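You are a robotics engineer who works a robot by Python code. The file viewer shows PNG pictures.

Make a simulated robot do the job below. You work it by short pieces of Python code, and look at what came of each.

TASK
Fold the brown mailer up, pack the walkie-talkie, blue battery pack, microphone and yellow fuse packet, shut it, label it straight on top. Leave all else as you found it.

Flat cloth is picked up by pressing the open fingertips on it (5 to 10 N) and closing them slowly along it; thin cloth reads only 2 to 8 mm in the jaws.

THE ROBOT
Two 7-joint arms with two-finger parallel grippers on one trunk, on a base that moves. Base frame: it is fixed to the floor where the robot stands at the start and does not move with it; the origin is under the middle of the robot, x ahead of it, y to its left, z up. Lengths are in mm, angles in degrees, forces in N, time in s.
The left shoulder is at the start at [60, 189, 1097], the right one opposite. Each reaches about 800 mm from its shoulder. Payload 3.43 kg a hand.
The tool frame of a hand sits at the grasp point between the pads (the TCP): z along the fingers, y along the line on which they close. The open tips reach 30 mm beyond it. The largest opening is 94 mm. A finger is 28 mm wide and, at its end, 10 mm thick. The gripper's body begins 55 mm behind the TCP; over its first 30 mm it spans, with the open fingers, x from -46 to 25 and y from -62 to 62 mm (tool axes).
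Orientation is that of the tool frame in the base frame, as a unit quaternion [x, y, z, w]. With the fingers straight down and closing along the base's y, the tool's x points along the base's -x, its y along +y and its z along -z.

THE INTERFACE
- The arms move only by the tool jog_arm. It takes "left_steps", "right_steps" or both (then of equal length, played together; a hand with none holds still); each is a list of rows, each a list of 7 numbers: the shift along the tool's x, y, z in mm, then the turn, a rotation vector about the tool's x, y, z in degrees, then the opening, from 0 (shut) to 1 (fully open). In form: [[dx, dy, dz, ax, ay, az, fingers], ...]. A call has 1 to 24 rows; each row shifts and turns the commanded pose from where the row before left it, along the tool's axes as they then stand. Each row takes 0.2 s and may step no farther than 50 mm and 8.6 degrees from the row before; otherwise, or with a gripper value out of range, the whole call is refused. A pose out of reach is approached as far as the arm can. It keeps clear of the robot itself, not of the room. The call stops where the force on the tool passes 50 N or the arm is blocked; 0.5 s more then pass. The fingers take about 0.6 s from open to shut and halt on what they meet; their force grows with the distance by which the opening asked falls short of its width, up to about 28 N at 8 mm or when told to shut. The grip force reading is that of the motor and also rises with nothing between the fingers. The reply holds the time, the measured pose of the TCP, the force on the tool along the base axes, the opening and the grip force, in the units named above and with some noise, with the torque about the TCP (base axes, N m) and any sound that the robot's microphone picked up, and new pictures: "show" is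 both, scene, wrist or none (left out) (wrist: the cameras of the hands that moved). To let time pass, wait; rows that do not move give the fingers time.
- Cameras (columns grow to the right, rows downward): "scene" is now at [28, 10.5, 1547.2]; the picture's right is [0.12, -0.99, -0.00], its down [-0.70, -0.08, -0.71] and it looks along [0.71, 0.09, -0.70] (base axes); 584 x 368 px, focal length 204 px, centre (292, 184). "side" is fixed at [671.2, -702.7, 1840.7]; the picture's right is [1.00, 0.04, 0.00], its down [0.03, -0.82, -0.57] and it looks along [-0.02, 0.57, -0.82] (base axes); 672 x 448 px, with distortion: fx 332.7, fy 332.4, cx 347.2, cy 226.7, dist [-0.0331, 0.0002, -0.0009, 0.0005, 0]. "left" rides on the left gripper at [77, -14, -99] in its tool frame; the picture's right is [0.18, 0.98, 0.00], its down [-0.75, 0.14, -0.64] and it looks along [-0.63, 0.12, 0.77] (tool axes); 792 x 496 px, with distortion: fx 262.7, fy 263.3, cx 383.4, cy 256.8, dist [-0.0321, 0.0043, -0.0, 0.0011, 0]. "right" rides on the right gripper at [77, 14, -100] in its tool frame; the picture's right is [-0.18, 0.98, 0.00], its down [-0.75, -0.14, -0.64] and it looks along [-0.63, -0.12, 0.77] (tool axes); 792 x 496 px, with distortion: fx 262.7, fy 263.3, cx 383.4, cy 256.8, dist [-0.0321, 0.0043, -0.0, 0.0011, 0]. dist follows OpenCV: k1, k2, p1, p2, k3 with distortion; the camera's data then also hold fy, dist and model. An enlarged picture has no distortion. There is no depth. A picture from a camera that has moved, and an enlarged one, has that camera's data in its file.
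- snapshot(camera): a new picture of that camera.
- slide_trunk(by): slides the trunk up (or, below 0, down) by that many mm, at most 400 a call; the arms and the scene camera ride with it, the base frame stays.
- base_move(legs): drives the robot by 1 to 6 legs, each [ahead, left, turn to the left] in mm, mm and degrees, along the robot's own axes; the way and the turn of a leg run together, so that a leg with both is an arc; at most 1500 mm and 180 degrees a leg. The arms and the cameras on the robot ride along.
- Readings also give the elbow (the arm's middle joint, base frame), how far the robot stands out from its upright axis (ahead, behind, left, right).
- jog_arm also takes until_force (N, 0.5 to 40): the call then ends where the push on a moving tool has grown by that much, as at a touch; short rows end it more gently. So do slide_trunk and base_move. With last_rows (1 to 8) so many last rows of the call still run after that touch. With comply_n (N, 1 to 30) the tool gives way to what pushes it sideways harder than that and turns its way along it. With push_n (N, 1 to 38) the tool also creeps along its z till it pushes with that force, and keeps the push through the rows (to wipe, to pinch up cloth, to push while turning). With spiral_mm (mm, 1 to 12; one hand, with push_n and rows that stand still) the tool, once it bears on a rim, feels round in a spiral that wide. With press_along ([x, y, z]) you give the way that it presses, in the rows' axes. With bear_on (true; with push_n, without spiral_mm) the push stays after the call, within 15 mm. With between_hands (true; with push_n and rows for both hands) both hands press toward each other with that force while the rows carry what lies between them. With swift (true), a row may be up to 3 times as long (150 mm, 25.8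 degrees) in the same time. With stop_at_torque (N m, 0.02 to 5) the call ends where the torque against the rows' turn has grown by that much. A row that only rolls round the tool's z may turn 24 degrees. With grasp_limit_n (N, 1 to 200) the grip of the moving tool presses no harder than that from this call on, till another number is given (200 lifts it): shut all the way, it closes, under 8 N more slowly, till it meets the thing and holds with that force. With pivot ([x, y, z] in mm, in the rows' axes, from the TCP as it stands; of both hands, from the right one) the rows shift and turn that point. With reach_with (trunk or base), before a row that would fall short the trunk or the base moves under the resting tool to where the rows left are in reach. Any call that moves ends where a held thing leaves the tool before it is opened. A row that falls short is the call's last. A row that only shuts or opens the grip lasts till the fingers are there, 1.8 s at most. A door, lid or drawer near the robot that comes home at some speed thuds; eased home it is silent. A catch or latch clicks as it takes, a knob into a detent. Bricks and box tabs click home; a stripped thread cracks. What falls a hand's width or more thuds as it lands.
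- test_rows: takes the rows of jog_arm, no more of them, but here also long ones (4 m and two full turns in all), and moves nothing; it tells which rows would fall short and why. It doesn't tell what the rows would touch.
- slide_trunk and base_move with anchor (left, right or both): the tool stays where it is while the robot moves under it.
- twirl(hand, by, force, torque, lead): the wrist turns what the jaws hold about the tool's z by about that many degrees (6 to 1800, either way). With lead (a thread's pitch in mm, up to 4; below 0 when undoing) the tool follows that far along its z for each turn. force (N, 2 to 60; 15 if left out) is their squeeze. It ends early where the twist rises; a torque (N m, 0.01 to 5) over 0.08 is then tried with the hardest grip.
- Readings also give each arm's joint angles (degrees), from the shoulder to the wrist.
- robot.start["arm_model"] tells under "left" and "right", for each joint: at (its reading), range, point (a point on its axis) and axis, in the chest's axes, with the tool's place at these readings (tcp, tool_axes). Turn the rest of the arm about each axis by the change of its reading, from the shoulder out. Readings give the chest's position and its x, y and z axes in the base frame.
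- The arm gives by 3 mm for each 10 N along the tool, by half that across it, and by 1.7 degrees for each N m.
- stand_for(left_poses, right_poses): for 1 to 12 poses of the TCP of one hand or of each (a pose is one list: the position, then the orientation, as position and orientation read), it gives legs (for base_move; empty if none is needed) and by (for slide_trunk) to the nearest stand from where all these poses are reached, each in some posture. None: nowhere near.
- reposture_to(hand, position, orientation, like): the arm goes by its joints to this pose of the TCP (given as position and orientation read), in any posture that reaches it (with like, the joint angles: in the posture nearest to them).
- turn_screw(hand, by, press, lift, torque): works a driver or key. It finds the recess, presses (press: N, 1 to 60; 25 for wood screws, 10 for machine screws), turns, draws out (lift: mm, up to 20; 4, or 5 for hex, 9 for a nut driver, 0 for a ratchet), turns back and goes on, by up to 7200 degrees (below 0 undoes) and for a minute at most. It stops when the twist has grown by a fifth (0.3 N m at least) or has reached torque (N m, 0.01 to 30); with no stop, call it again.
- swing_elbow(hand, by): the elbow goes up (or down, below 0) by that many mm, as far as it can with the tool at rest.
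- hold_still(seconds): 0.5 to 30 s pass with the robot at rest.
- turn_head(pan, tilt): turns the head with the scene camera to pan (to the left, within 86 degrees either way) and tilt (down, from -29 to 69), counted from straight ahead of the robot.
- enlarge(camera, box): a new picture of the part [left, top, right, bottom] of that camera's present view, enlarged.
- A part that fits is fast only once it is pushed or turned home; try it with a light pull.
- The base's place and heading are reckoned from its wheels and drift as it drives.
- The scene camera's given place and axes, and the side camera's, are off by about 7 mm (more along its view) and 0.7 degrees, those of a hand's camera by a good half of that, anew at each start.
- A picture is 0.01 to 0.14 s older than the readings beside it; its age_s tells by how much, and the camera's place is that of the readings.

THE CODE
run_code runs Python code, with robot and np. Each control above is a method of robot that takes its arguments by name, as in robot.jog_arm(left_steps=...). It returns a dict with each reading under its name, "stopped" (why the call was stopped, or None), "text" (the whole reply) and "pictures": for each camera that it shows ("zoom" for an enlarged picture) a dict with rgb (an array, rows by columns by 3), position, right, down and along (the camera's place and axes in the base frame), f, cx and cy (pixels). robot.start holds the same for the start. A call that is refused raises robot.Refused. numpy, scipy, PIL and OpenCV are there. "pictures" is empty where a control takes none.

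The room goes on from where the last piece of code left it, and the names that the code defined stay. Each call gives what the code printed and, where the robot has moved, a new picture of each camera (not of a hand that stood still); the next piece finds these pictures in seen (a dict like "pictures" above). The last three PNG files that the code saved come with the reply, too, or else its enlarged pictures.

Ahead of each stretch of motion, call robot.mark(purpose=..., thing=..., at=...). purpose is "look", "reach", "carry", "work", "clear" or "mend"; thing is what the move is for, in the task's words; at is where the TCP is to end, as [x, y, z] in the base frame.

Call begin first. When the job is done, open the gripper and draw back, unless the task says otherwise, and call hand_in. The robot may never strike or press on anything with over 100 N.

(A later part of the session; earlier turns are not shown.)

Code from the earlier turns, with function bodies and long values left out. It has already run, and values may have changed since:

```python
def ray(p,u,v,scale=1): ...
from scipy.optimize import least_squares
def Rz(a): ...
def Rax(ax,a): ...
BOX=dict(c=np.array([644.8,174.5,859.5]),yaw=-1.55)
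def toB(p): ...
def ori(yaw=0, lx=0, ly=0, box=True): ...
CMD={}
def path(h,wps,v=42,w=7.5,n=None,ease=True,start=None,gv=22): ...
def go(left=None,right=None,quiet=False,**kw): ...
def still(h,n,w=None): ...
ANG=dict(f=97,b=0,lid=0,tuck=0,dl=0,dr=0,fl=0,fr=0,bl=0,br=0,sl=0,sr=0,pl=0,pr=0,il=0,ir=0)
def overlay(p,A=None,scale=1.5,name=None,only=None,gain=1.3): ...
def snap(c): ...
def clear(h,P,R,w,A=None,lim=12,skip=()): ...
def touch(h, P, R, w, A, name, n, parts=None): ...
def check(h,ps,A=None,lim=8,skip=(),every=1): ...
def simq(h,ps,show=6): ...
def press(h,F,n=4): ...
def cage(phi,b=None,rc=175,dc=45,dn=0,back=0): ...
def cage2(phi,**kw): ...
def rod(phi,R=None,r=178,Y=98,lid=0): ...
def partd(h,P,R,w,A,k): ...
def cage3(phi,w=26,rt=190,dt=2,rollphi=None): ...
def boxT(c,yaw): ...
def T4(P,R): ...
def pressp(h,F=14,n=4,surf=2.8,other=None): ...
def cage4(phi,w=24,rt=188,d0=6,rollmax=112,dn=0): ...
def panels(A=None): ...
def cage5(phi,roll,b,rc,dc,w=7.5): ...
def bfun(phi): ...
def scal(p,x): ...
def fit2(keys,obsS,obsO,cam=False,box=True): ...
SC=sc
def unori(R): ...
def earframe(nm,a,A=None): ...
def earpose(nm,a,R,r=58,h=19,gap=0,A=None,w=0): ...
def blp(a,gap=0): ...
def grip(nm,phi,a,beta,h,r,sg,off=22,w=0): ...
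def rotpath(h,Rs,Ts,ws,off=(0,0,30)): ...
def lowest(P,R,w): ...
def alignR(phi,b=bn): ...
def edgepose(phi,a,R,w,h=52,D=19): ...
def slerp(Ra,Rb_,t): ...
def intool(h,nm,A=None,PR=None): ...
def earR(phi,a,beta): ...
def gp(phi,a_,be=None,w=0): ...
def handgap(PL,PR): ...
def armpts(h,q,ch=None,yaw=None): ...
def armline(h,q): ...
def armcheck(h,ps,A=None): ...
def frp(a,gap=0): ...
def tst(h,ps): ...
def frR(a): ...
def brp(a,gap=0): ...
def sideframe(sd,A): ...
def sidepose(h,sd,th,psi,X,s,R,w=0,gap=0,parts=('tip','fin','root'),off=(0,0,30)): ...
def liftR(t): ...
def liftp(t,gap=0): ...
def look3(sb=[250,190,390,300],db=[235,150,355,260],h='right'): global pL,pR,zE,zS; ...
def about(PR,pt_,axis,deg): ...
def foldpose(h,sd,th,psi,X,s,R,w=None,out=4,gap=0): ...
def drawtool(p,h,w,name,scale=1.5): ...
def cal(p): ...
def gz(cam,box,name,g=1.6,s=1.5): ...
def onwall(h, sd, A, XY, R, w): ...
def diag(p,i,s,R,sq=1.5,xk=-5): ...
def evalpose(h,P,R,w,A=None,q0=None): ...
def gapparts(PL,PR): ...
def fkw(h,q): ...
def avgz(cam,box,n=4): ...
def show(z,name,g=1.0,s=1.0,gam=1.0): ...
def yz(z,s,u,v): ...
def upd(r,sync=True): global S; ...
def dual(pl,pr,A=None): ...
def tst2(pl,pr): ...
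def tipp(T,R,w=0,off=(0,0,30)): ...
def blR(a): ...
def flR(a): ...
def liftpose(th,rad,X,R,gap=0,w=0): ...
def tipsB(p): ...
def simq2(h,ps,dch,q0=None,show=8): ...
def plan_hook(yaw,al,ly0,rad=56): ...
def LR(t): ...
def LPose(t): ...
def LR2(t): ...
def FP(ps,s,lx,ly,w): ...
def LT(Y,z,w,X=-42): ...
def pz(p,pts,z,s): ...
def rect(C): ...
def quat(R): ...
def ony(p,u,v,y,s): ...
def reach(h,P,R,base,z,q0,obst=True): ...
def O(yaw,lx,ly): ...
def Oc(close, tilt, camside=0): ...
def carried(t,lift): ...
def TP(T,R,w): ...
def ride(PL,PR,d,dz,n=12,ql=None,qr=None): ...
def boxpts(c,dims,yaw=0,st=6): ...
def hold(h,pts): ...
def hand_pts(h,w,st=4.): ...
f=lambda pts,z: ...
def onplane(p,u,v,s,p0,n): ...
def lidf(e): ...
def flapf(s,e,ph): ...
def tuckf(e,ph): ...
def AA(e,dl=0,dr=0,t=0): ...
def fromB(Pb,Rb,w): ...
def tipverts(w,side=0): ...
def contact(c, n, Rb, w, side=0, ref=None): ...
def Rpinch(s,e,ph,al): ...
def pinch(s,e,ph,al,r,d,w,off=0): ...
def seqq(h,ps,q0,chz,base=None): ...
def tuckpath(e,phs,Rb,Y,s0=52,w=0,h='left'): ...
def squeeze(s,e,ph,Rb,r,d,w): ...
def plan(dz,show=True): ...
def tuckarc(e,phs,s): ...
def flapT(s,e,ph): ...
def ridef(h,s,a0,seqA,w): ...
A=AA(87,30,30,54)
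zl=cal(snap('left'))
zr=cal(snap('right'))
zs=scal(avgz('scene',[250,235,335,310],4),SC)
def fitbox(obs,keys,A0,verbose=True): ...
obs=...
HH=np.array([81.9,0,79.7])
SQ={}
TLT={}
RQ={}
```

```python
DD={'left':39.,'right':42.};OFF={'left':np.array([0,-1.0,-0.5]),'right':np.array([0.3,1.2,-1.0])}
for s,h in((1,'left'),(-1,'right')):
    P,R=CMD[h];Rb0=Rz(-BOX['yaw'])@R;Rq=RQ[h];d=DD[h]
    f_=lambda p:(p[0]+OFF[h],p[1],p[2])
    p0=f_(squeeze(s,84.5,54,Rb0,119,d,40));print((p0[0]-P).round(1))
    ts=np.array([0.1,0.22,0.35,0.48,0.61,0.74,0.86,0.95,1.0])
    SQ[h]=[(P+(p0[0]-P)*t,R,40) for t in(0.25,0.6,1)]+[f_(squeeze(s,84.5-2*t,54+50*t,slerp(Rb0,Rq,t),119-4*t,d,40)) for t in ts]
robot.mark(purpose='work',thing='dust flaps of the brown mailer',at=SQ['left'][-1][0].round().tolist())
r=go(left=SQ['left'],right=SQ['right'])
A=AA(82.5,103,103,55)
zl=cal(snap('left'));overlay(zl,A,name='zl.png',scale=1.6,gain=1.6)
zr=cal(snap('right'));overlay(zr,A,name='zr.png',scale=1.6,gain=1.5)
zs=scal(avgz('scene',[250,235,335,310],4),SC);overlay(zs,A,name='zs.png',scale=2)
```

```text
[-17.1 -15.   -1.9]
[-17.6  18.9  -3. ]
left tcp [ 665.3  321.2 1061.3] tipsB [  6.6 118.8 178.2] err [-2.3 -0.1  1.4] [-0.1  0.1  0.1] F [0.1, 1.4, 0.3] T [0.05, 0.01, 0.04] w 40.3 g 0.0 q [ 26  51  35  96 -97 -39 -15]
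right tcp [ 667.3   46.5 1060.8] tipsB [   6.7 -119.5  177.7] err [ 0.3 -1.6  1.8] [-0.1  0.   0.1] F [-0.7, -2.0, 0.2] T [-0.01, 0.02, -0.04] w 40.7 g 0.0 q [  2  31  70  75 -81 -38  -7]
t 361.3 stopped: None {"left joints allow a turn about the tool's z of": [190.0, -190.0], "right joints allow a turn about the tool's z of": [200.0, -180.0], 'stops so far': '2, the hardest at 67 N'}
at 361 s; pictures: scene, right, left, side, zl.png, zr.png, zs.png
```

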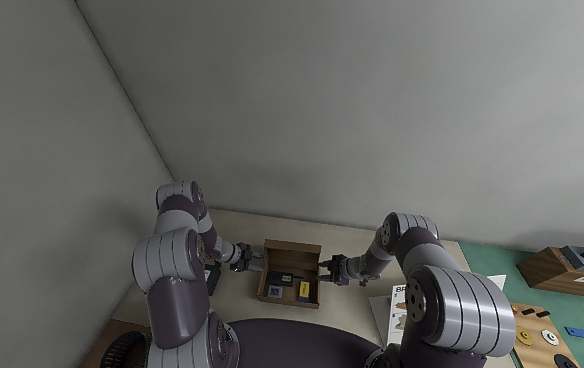

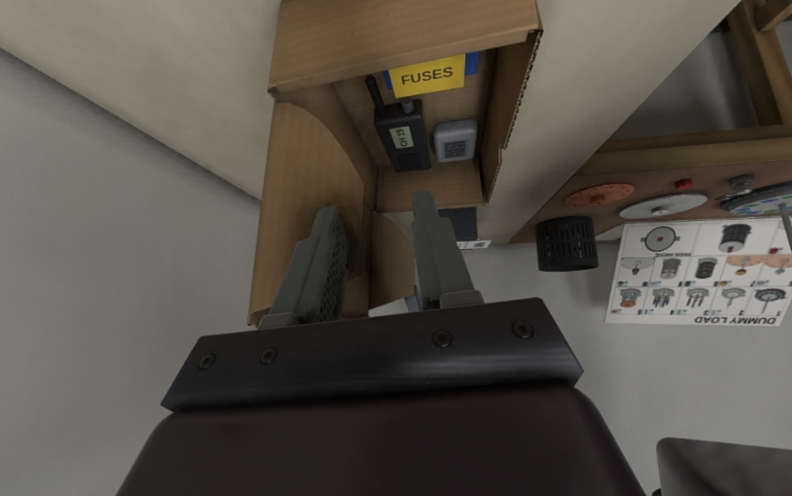

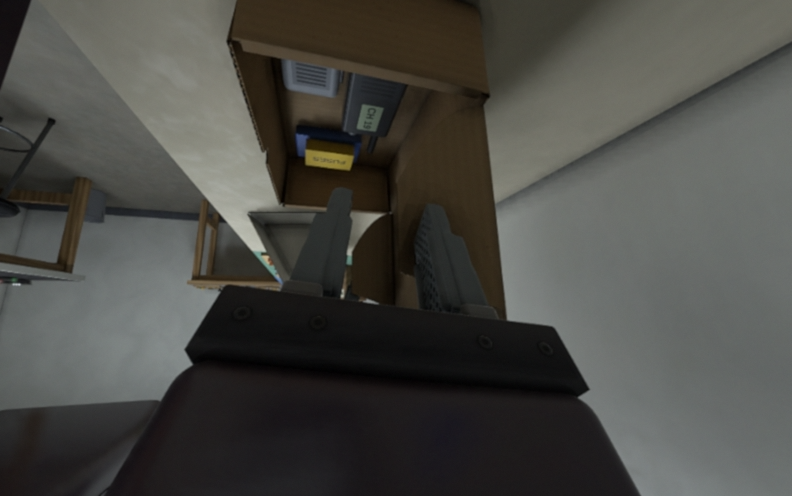

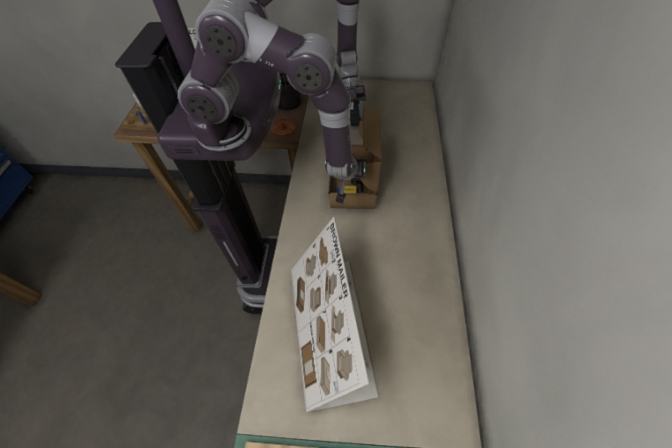

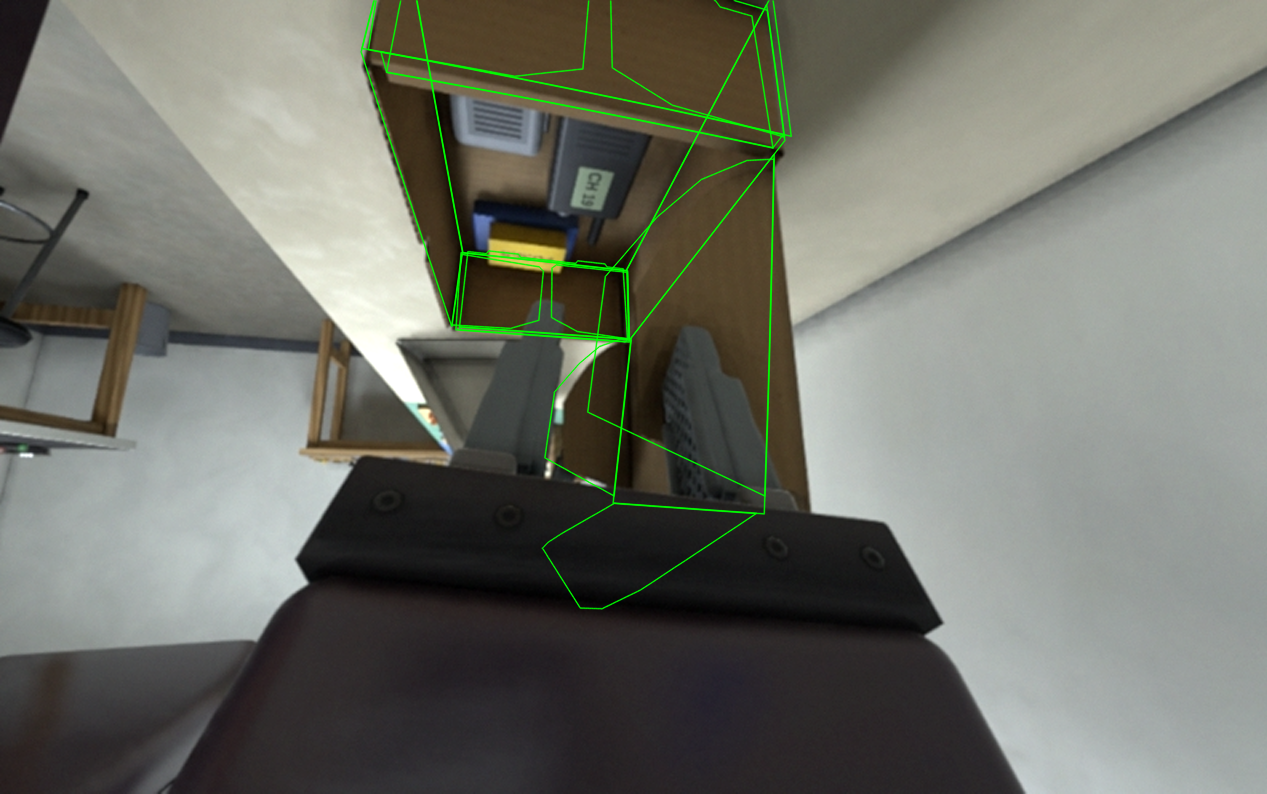

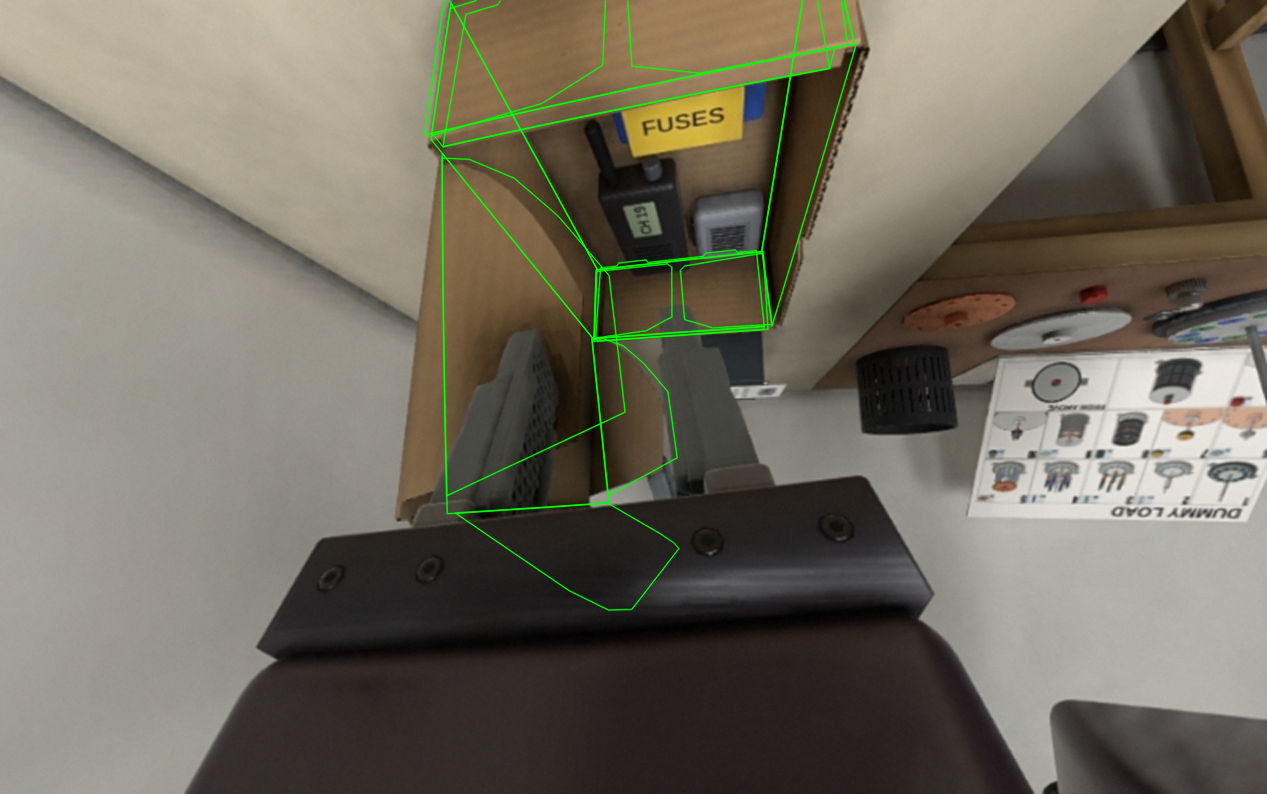

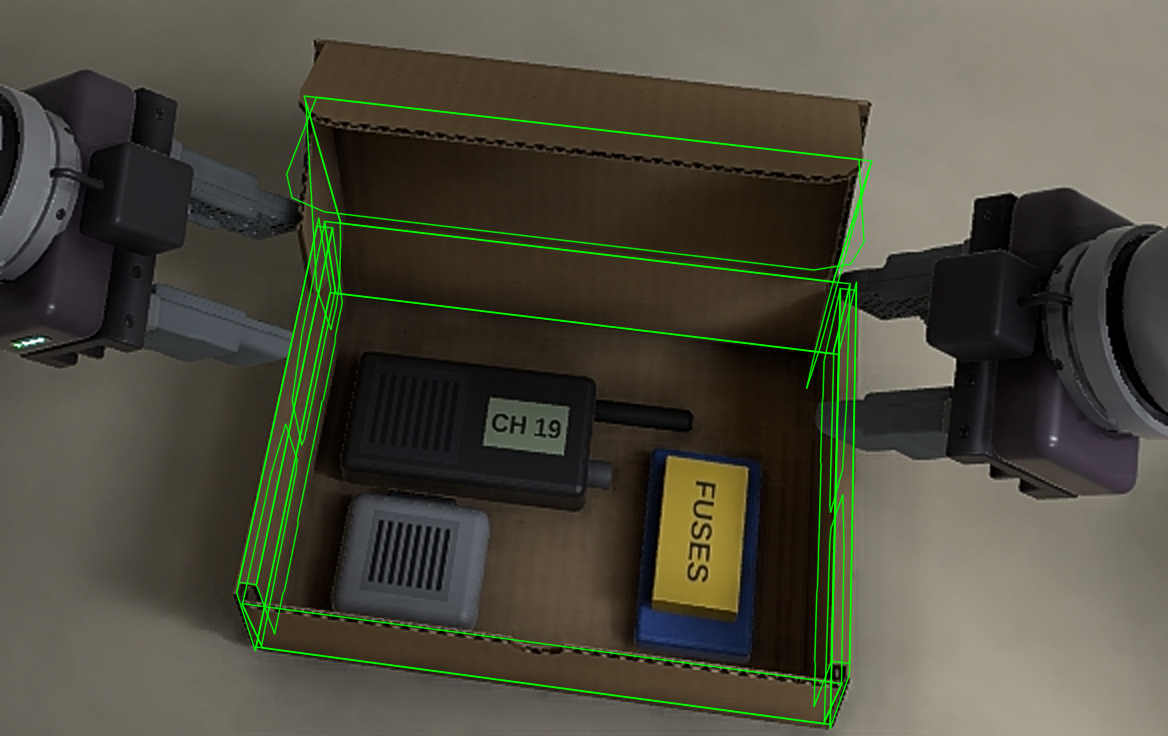

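```python
obs=[(zs,2,{('f',2):(237,598),('f',3):(848,687),('f',1):(258,647),('f',0):(831,724),('lid',2):(316,42),('lid',3):(870,103),('dl',5):(302,212),('dl',4):(312,268)}),
     (zr,1.6,{('f',2):(783,326),('f',3):(866,49),('lid',3):(399,518),('b',3):(432,146),('dr',5):(577,441),('dr',4):(582,289),('dl',6):(591,496),('dl',4):(660,396)}),
     (zl,1.6,{('f',2):(364,66),('f',3):(450,326),('b',2):(782,153),('dl',5):(640,439),('dl',4):(634,288),('dr',4):(566,396)})]
x=fitbox(obs,['f','b','lid','dl','dr'],AA(88,97,97,55))
z=cal(avgz('right',[260,170,420,330],3));show(z,'zr.png',1.8,1.4)
z=cal(avgz('left',[370,170,530,330],3));show(z,'zl.png',2.2,1.4)
```

```text
[664.7 184.3   0.3] {'f': np.float64(85.6), 'b': np.float64(88.1), 'lid': np.float64(1.7), 'dl': np.float64(94.4), 'dr': np.float64(100.3)} res [ 3.4  2.9  1.6  3.7  0.7  1.8  8.2 10.8  8.7  2.5  2.4  3.   1.3  2.6  6.7  8.1  4.5  0.3  5.   1.5  0.3  6.7]
at 361 s; pictures: zr.png, zl.png
```

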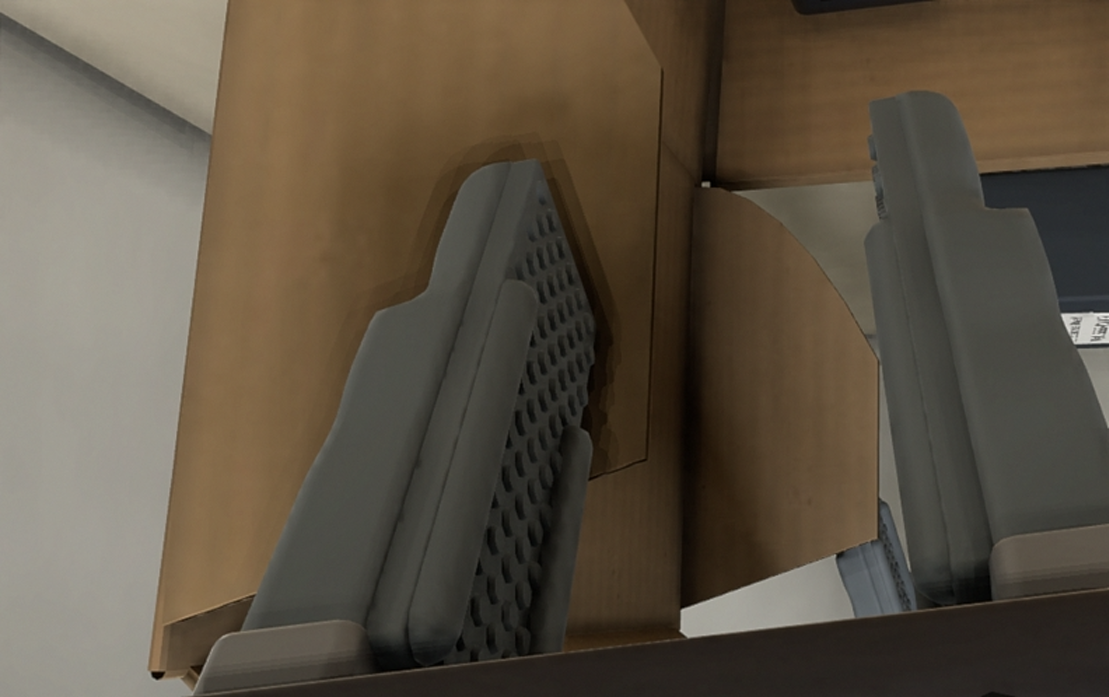

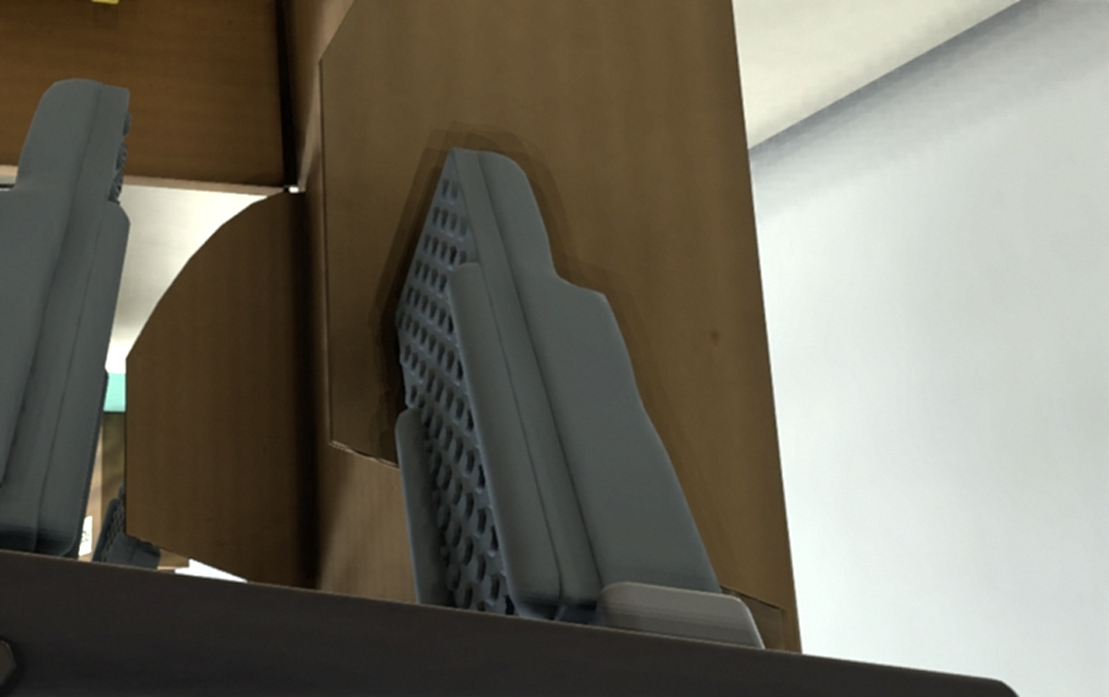

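```python
ANG.update(f=86,b=88.3,lid=1.5,dl=48,dr=50);BOX['c']=np.array([664.7,184.3,859.8]);BOX['yaw']=0.3
def setb(b):
    global HH
    ANG['b']=b;HH=np.array([81.5+78.3*np.cos(np.radians(b)),0,79.7])
setb(88.3);WF=46
def Rfork(s,lean,yaw=8,out=38): return Rax([0,1,0],-lean)@Rz(-s*yaw*-1)@ori(-90*s,0,out*s,box=False)
def tipA(Rb,w):   # inner corner of the front finger (pad side), tool coordinates
    side=-1 if Rb[0,1]>0 else 1;return np.array([-14,side*w/2,30.]),side
def forkA(s,e,ph,Rb,r,d,w=WF):
    o,ur,a,n=flapf(s,e,ph);ref,side=tipA(Rb,w);return fromB(contact(o+r*ur+d*a,n,Rb,w,side,ref),Rb,w)
def forkB(h,s,e,ph,Rb,r,w=WF):
    # A on the flap at angle ph, B just touching the lid's back
    d=46.
    for _ in range(3):
        P,R,_w=forkA(s,e,ph,Rb,r,d,w);ur,ud=lidf(e);side=-tipA(Rb,w)[1];tag='+' if side>0 else '-'
        P2=touch(h,P,R,w,AA(e,ph,ph,55),['lid'],ud,parts=('tip'+tag,'fin'+tag));d+=(P2-P)@(Rz(BOX['yaw'])@ud)
    return forkA(s,e,ph,Rb,r,d,w),d
for s,h in((1,'left'),(-1,'right')):
    Rb=Rfork(s,10);ref,side=tipA(Rb,WF);print(h,'B corner - A corner',(Rb@np.array([0,-side*WF,0])).round(1))
    for e,lean,r_ in((90,10,120),(75,20,117),(60,30,114),(40,44,112)):
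        p,d=forkB(h,s,e,103,Rfork(s,lean),r_);print('  ',e,round(d,1),clear(h,*p,AA(e,103,103,55),lim=22))
```

```text
left B corner - A corner [44.9  6.4  7.9]
   90 43.8 {'lid': (-0.4, 'tip+'), 'tuck': (20.9, 'fin+'), 'dl': (-0.4, 'tip+')}
   75 44.5 {'lid': (-0.3, 'tip+'), 'dl': (-0.3, 'tip+')}
   60 44.8 {'lid': (-0.1, 'tip+'), 'dl': (-0.1, 'tip+')}
   40 44.4 {'lid': (-0.0, 'tip+'), 'dl': (-0.0, 'tip-'), 'fl': (20.6, 'tip-'), 'sl': (15.5, 'tip-'), 'pl': (15.5, 'tip-'), 'il': (17.5, 'tip-')}
right B corner - A corner [44.9 -6.4  7.9]
   90 43.8 {'dr': (-0.4, 'tip-'), 'lid': (-0.4, 'tip-'), 'tuck': (20.9, 'fin-')}
   75 44.5 {'dr': (-0.3, 'tip-'), 'lid': (-0.3, 'tip-')}
   60 44.8 {'dr': (-0.1, 'tip-'), 'lid': (-0.1, 'tip-')}
   40 44.4 {'fr': (20.6, 'tip+'), 'dr': (-0.0, 'tip-'), 'sr': (15.5, 'tip+'), 'pr': (15.5, 'tip+'), 'ir': (17.5, 'tip+'), 'lid': (-0.0, 'tip-')}
at 361 s; pictures: none, as the robot has not moved
```

```python
def Rfork(s,lean,yaw=8,out=38): return Rax([0,1,0],-lean)@Rz(-s*yaw)@ori(-90*s,0,out*s,box=False)
RE={};TLT={};es=np.array([89,87,84,80,75,70,65,60,55,50,46,43,41.])
for s,h in((1,'left'),(-1,'right')):
    Rb=Rfork(s,10);ref,side=tipA(Rb,WF);print(h,'B corner - A corner',(Rb@np.array([0,-side*WF,0])).round(1))
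    def atA(X,Y,z,R_=Rb): return fromB(np.array([X,s*Y,z])-R_@ref,R_,WF)
    P,R=CMD[h];R0b=Rz(-BOX['yaw'])@R;a0=toB(P+R@np.array([-14,side*20,30]));print('  A now',a0.round(1))
    loop=path(h,[atA(a0[0]+3,142,a0[2]+2,slerp(R0b,Rb,0.3)),atA(a0[0]+22,178,198,slerp(R0b,Rb,0.7)),atA(62,180,201),atA(68,160,201)],v=24,ease=False)
    phs=np.array([50,62,74,86,95,101,103.])
    arc=[forkA(s,90,ph,Rb,121,d) for ph,d in zip(phs,[34,34,34,34,35,38,41])]
    RE[h]=[(a,b,WF) for a,b,c in loop]+arc
    for p in loop: print('    ',clear(h,*p,AA(90,48,48,55),lim=8),end='')
    print();check(h,arc,[AA(90,p,p,55) for p in phs],lim=15)
    print('   B-lid gap',[clear(h,*p,AA(90,ph,ph,55),lim=40).get('lid') for p,ph in zip(arc,phs)])
    TLT[h]=[]
    for e in es:
        t=(90-e)/49;p,d=forkB(h,s,e,103,Rfork(s,10+32*t),121-9*t);TLT[h].append(p)
    print('  d',round(d,1));check(h,TLT[h],[AA(e,103,103,55) for e in es],lim=20)
    simq(h,RE[h]+TLT[h],5)
print(tst2(RE['left']+TLT['left'],RE['right']+TLT['right']));dual(RE['left']+TLT['left'],RE['right']+TLT['right'])
```

```text
left B corner - A corner [44.9 -6.4  7.9]
  A now [-10.8 105.6 182.7]
     {'dl': (-1.3, 'fin+')}     {'dl': (-1.3, 'tip+')}     {}     {}     {}     {}     {}
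left 7 rows; near: {'dl': (0.0, 'tip-', 0), 'lid': (2.0, 'tip+', 6), 'tuck': (10.6, 'fin+', 6)}
   B-lid gap [(29.5, 'tip+'), (20.5, 'tip+'), (12.7, 'tip+'), (9.4, 'tip+'), (7.7, 'tip+'), (4.8, 'tip+'), (2.0, 'tip+')]
  d 44.7
left 13 rows; near: {'lid': (0.0, 'tip+', 2), 'tuck': (10.2, 'fin+', 0), 'dl': (-0.0, 'tip-', 0)}
    0 [  28   53   31   94 -106  -39  -11    0]
    6 [  25   64   16   79 -130  -49   11    0]
    13 [  20   57   22   87 -120  -43    4    0]
    20 [ 26  49  44  89 -89 -42 -44   0]
    26 [ 33  55  58  79 -76 -52 -75   0]
    max step [2.8 2.9 4.6 4.4 8.1 2.6 9.7] max err 0.0
right B corner - A corner [44.9  6.4  7.9]
  A now [ -13.  -104.9  181.8]
     {'dr': (-1.4, 'tip-')}     {'dr': (-1.3, 'tip-')}     {}     {}     {}     {}     {}
right 7 rows; near: {'dr': (0.0, 'tip+', 0), 'lid': (2.0, 'tip-', 6), 'tuck': (10.6, 'fin-', 6)}
   B-lid gap [(29.5, 'tip-'), (20.5, 'tip-'), (12.7, 'tip-'), (9.4, 'tip-'), (7.7, 'tip-'), (4.8, 'tip-'), (2.0, 'tip-')]
  d 44.7
right 13 rows; near: {'dr': (-0.0, 'tip+', 0), 'lid': (0.0, 'tip-', 2), 'tuck': (10.2, 'fin-', 0)}
    0 [  7  33  67  75 -89 -39  -6   0]
    6 [   9   47   46   67 -118  -44   15    0]
    13 [   2   42   52   70 -108  -40   10    0]
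    20 [  2  28  82  65 -74 -40 -33   0]
    26 [  3  37  94  55 -52 -53 -65   0]
    max step [3.6 3.8 6.2 3.4 8.2 2.8 8.7] max err 0.0
every row is in reach
  arms, hands, L-lid, R-lid, R-sign [317. 202. 129. 129.  69.] [14 19 18 18 23]
at 361 s; pictures: scene, side
```

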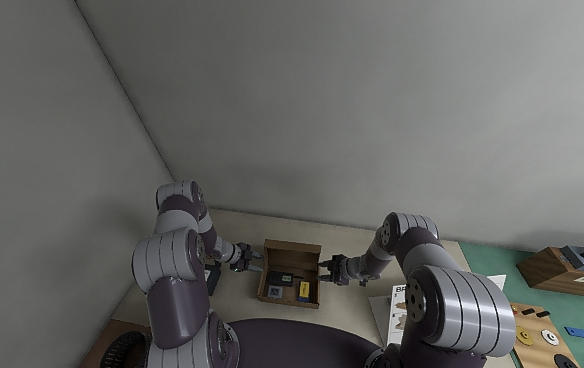

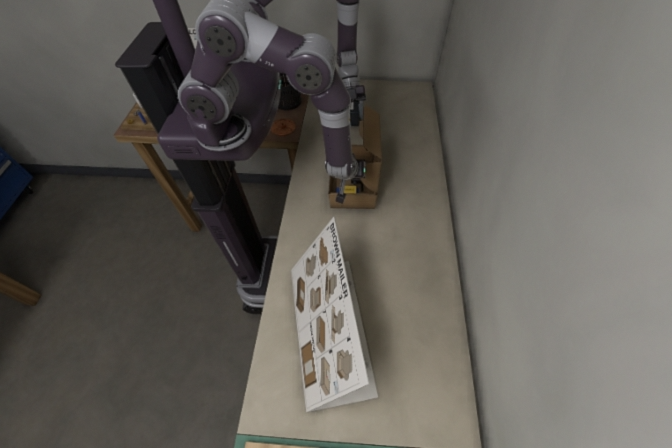

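```python
robot.mark(purpose='mend',thing='dust flaps and lid of the brown mailer',at=RE['left'][-1][0].round().tolist())
OFF={'left':np.array([1.5,-0.3,-1.0]),'right':np.array([0,1.5,-1.5])}
RE2={h:[(P+OFF[h],R,w) for P,R,w in RE[h]] for h in RE}
r=go(left=RE2['left'],right=RE2['right'])
A=AA(90,103,103,55)
zl=cal(snap('left'));overlay(zl,A,name='zl.png',scale=1.6,gain=1.8)
zr=cal(snap('right'));overlay(zr,A,name='zr.png',scale=1.6,gain=1.5)
zs=scal(avgz('scene',[250,230,335,305],4),SC);overlay(zs,A,name='zs.png',scale=2)
```

```text
left tcp [ 731.9  321.8 1080.5] tipsB [ 69.3 118.8 197. ] err [-1.   1.6  1.5] [-0.   0.2 -0.4] F [0.0, 2.6, -0.4] T [0.07, 0.03, -0.06] w 46.3 g 0.8 q [  20   57   21   88 -120  -43    4]
right tcp [ 734.2   49.7 1081. ] tipsB [  70.4 -116.7  197.5] err [ 1.4 -0.6  2.5] [-0.1 -0.2  0.1] F [0.6, -3.0, -0.1] T [-0.03, 0.03, 0.06] w 45.8 g 0.7 q [   2   40   51   71 -108  -40   11]
t 364.4 stopped: None {"left joints allow a turn about the tool's z of": [190.0, -170.0], "right joints allow a turn about the tool's z of": [170.0, -200.0], 'stops so far': '2, the hardest at 67 N'}
at 364 s; pictures: scene, right, left, side, zl.png, zr.png, zs.png
```

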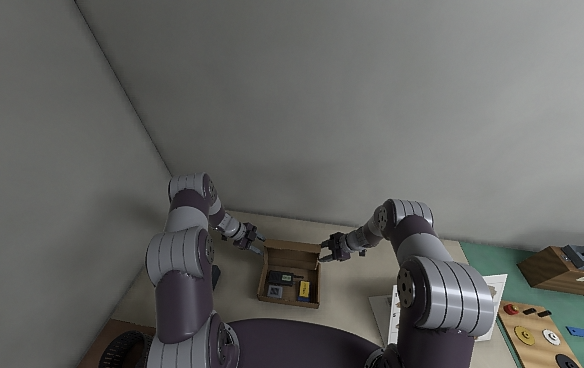

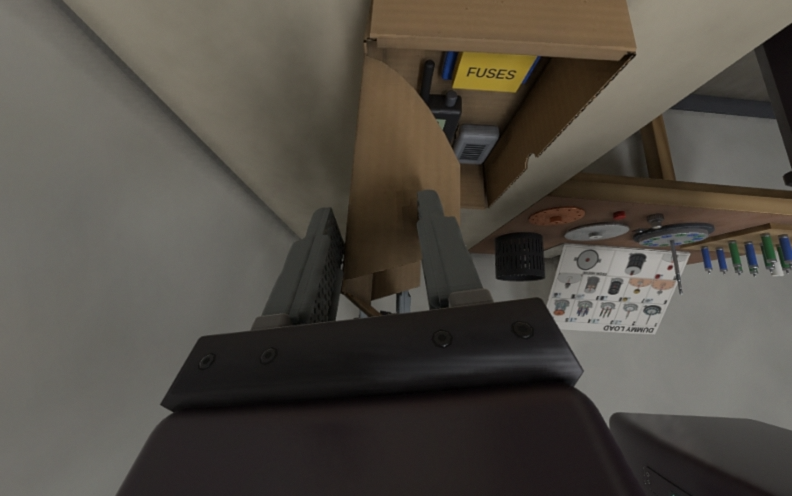

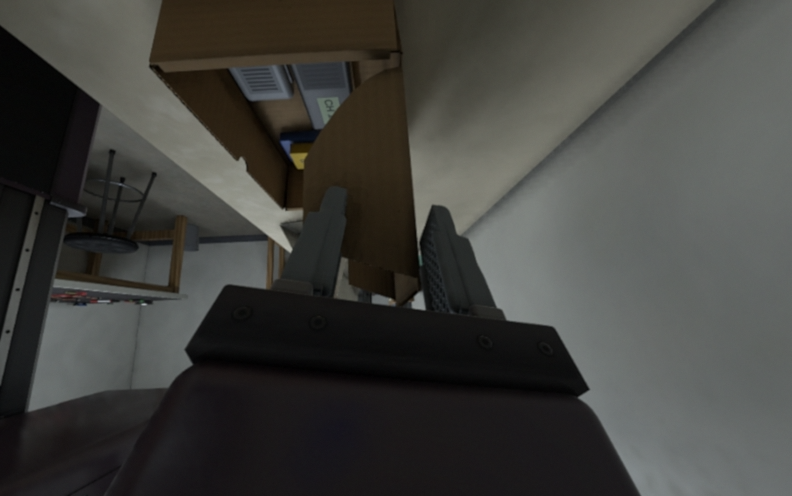

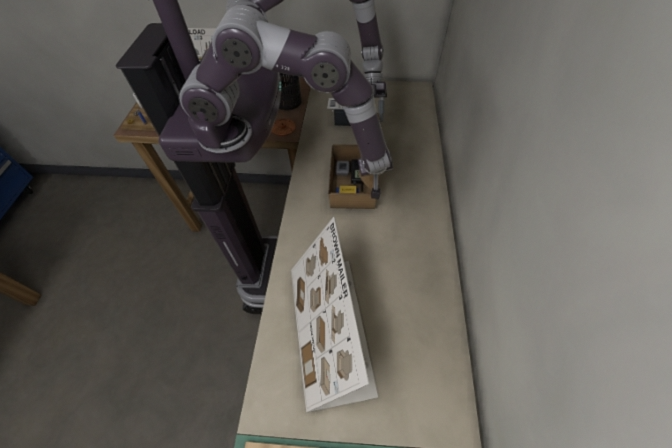

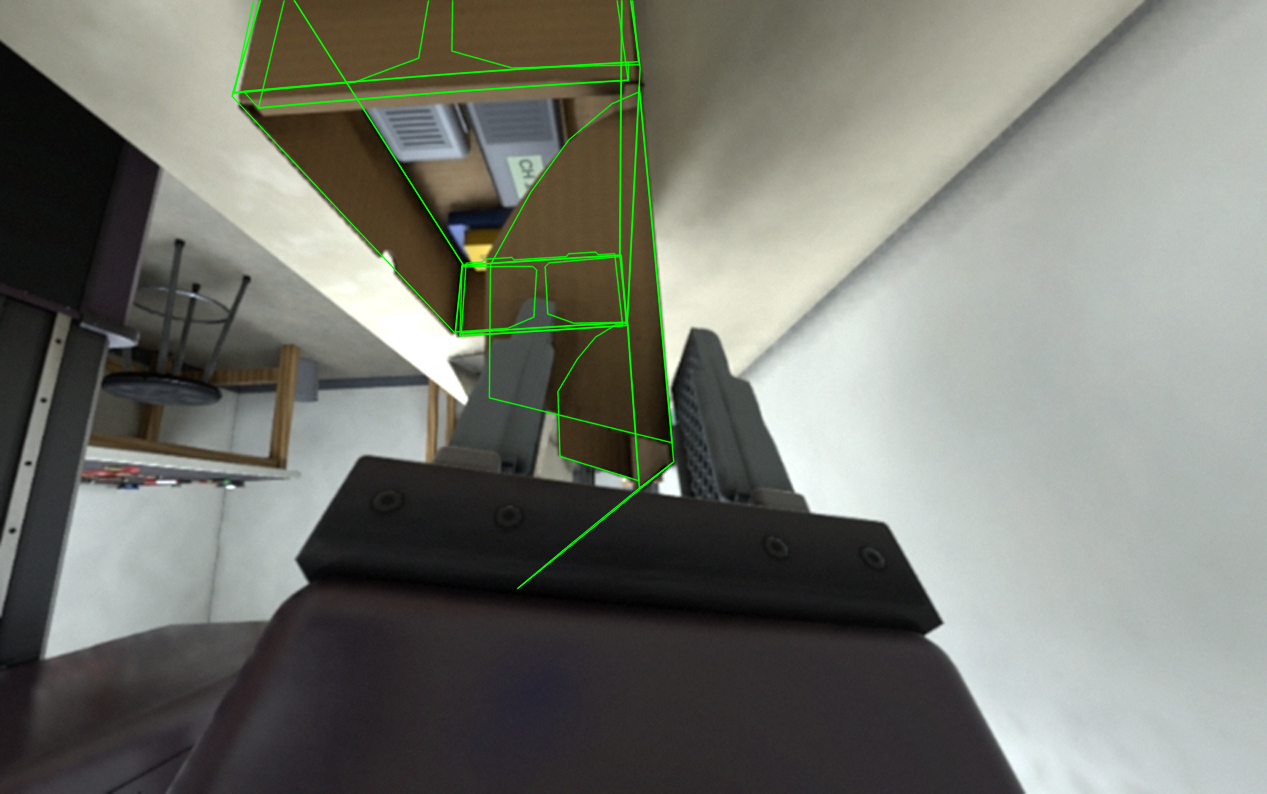

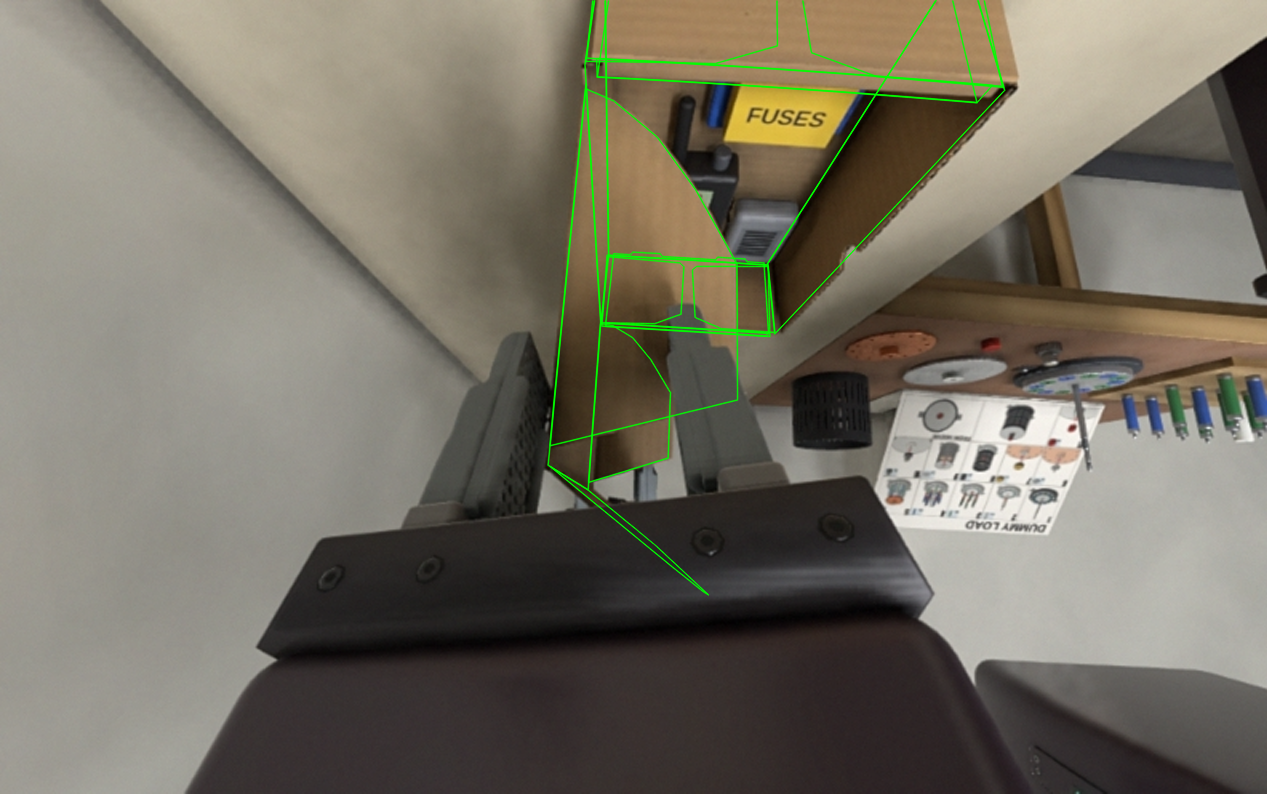

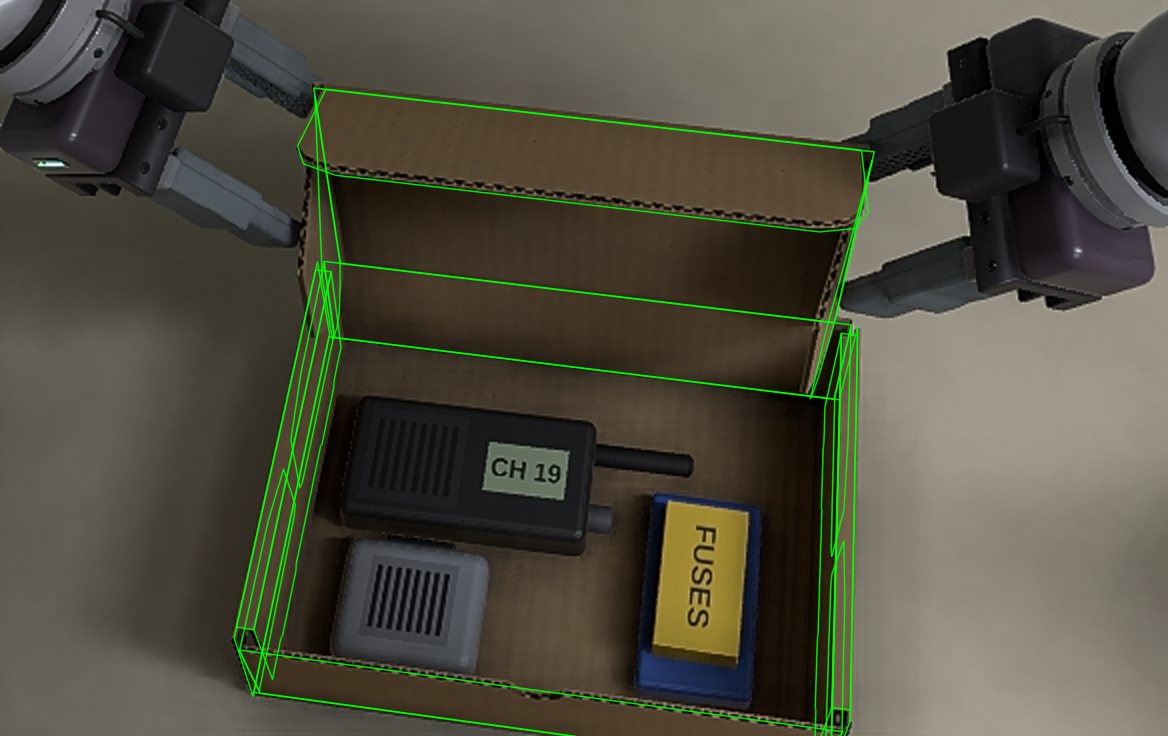

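```python
OFF={'left':np.array([1.0,-3.0,-1.5]),'right':np.array([-1.2,1.2,-2.2])}
TL2={h:[(P+OFF[h],R,w) for P,R,w in TLT[h]] for h in TLT}
robot.mark(purpose='work',thing='lid of the brown mailer',at=TL2['left'][-1][0].round().tolist())
r=go(left=TL2['left'][:6],right=TL2['right'][:6])
A=AA(70,103,103,55)
zl=cal(snap('left'));overlay(zl,A,name='zl.png',scale=1.6,gain=1.8)
zr=cal(snap('right'));overlay(zr,A,name='zr.png',scale=1.6,gain=1.5)
zs=scal(avgz('scene',[250,235,335,310],4),SC);overlay(zs,A,name='zs.png',scale=2)
```

```text
left tcp [ 685.1  317.3 1060.2] tipsB [ 27.8 114.5 177.7] err [-1.   0.9  2.7] [-0.1  0.2 -0.2] F [-1.3, 2.4, 0.2] T [0.06, 0.01, -0.03] w 46.3 g 0.2 q [ 24  49  38  92 -95 -41 -35]
right tcp [ 687.3   47.  1060.2] tipsB [  29.  -119.1  177.7] err [ 2.  -3.6  3.4] [ 0.2 -0.3 -0.3] F [2.0, -1.5, 2.7] T [0.04, -0.06, -0.02] w 46.0 g 2.1 q [  2  28  76  69 -80 -39 -26]
t 366.1 stopped: None {"left joints allow a turn about the tool's z of": [160.0, -210.0], "right joints allow a turn about the tool's z of": [220.0, -160.0], 'stops so far': '2, the hardest at 67 N'}
at 366 s; pictures: scene, right, left, side, zl.png, zr.png, zs.png
```

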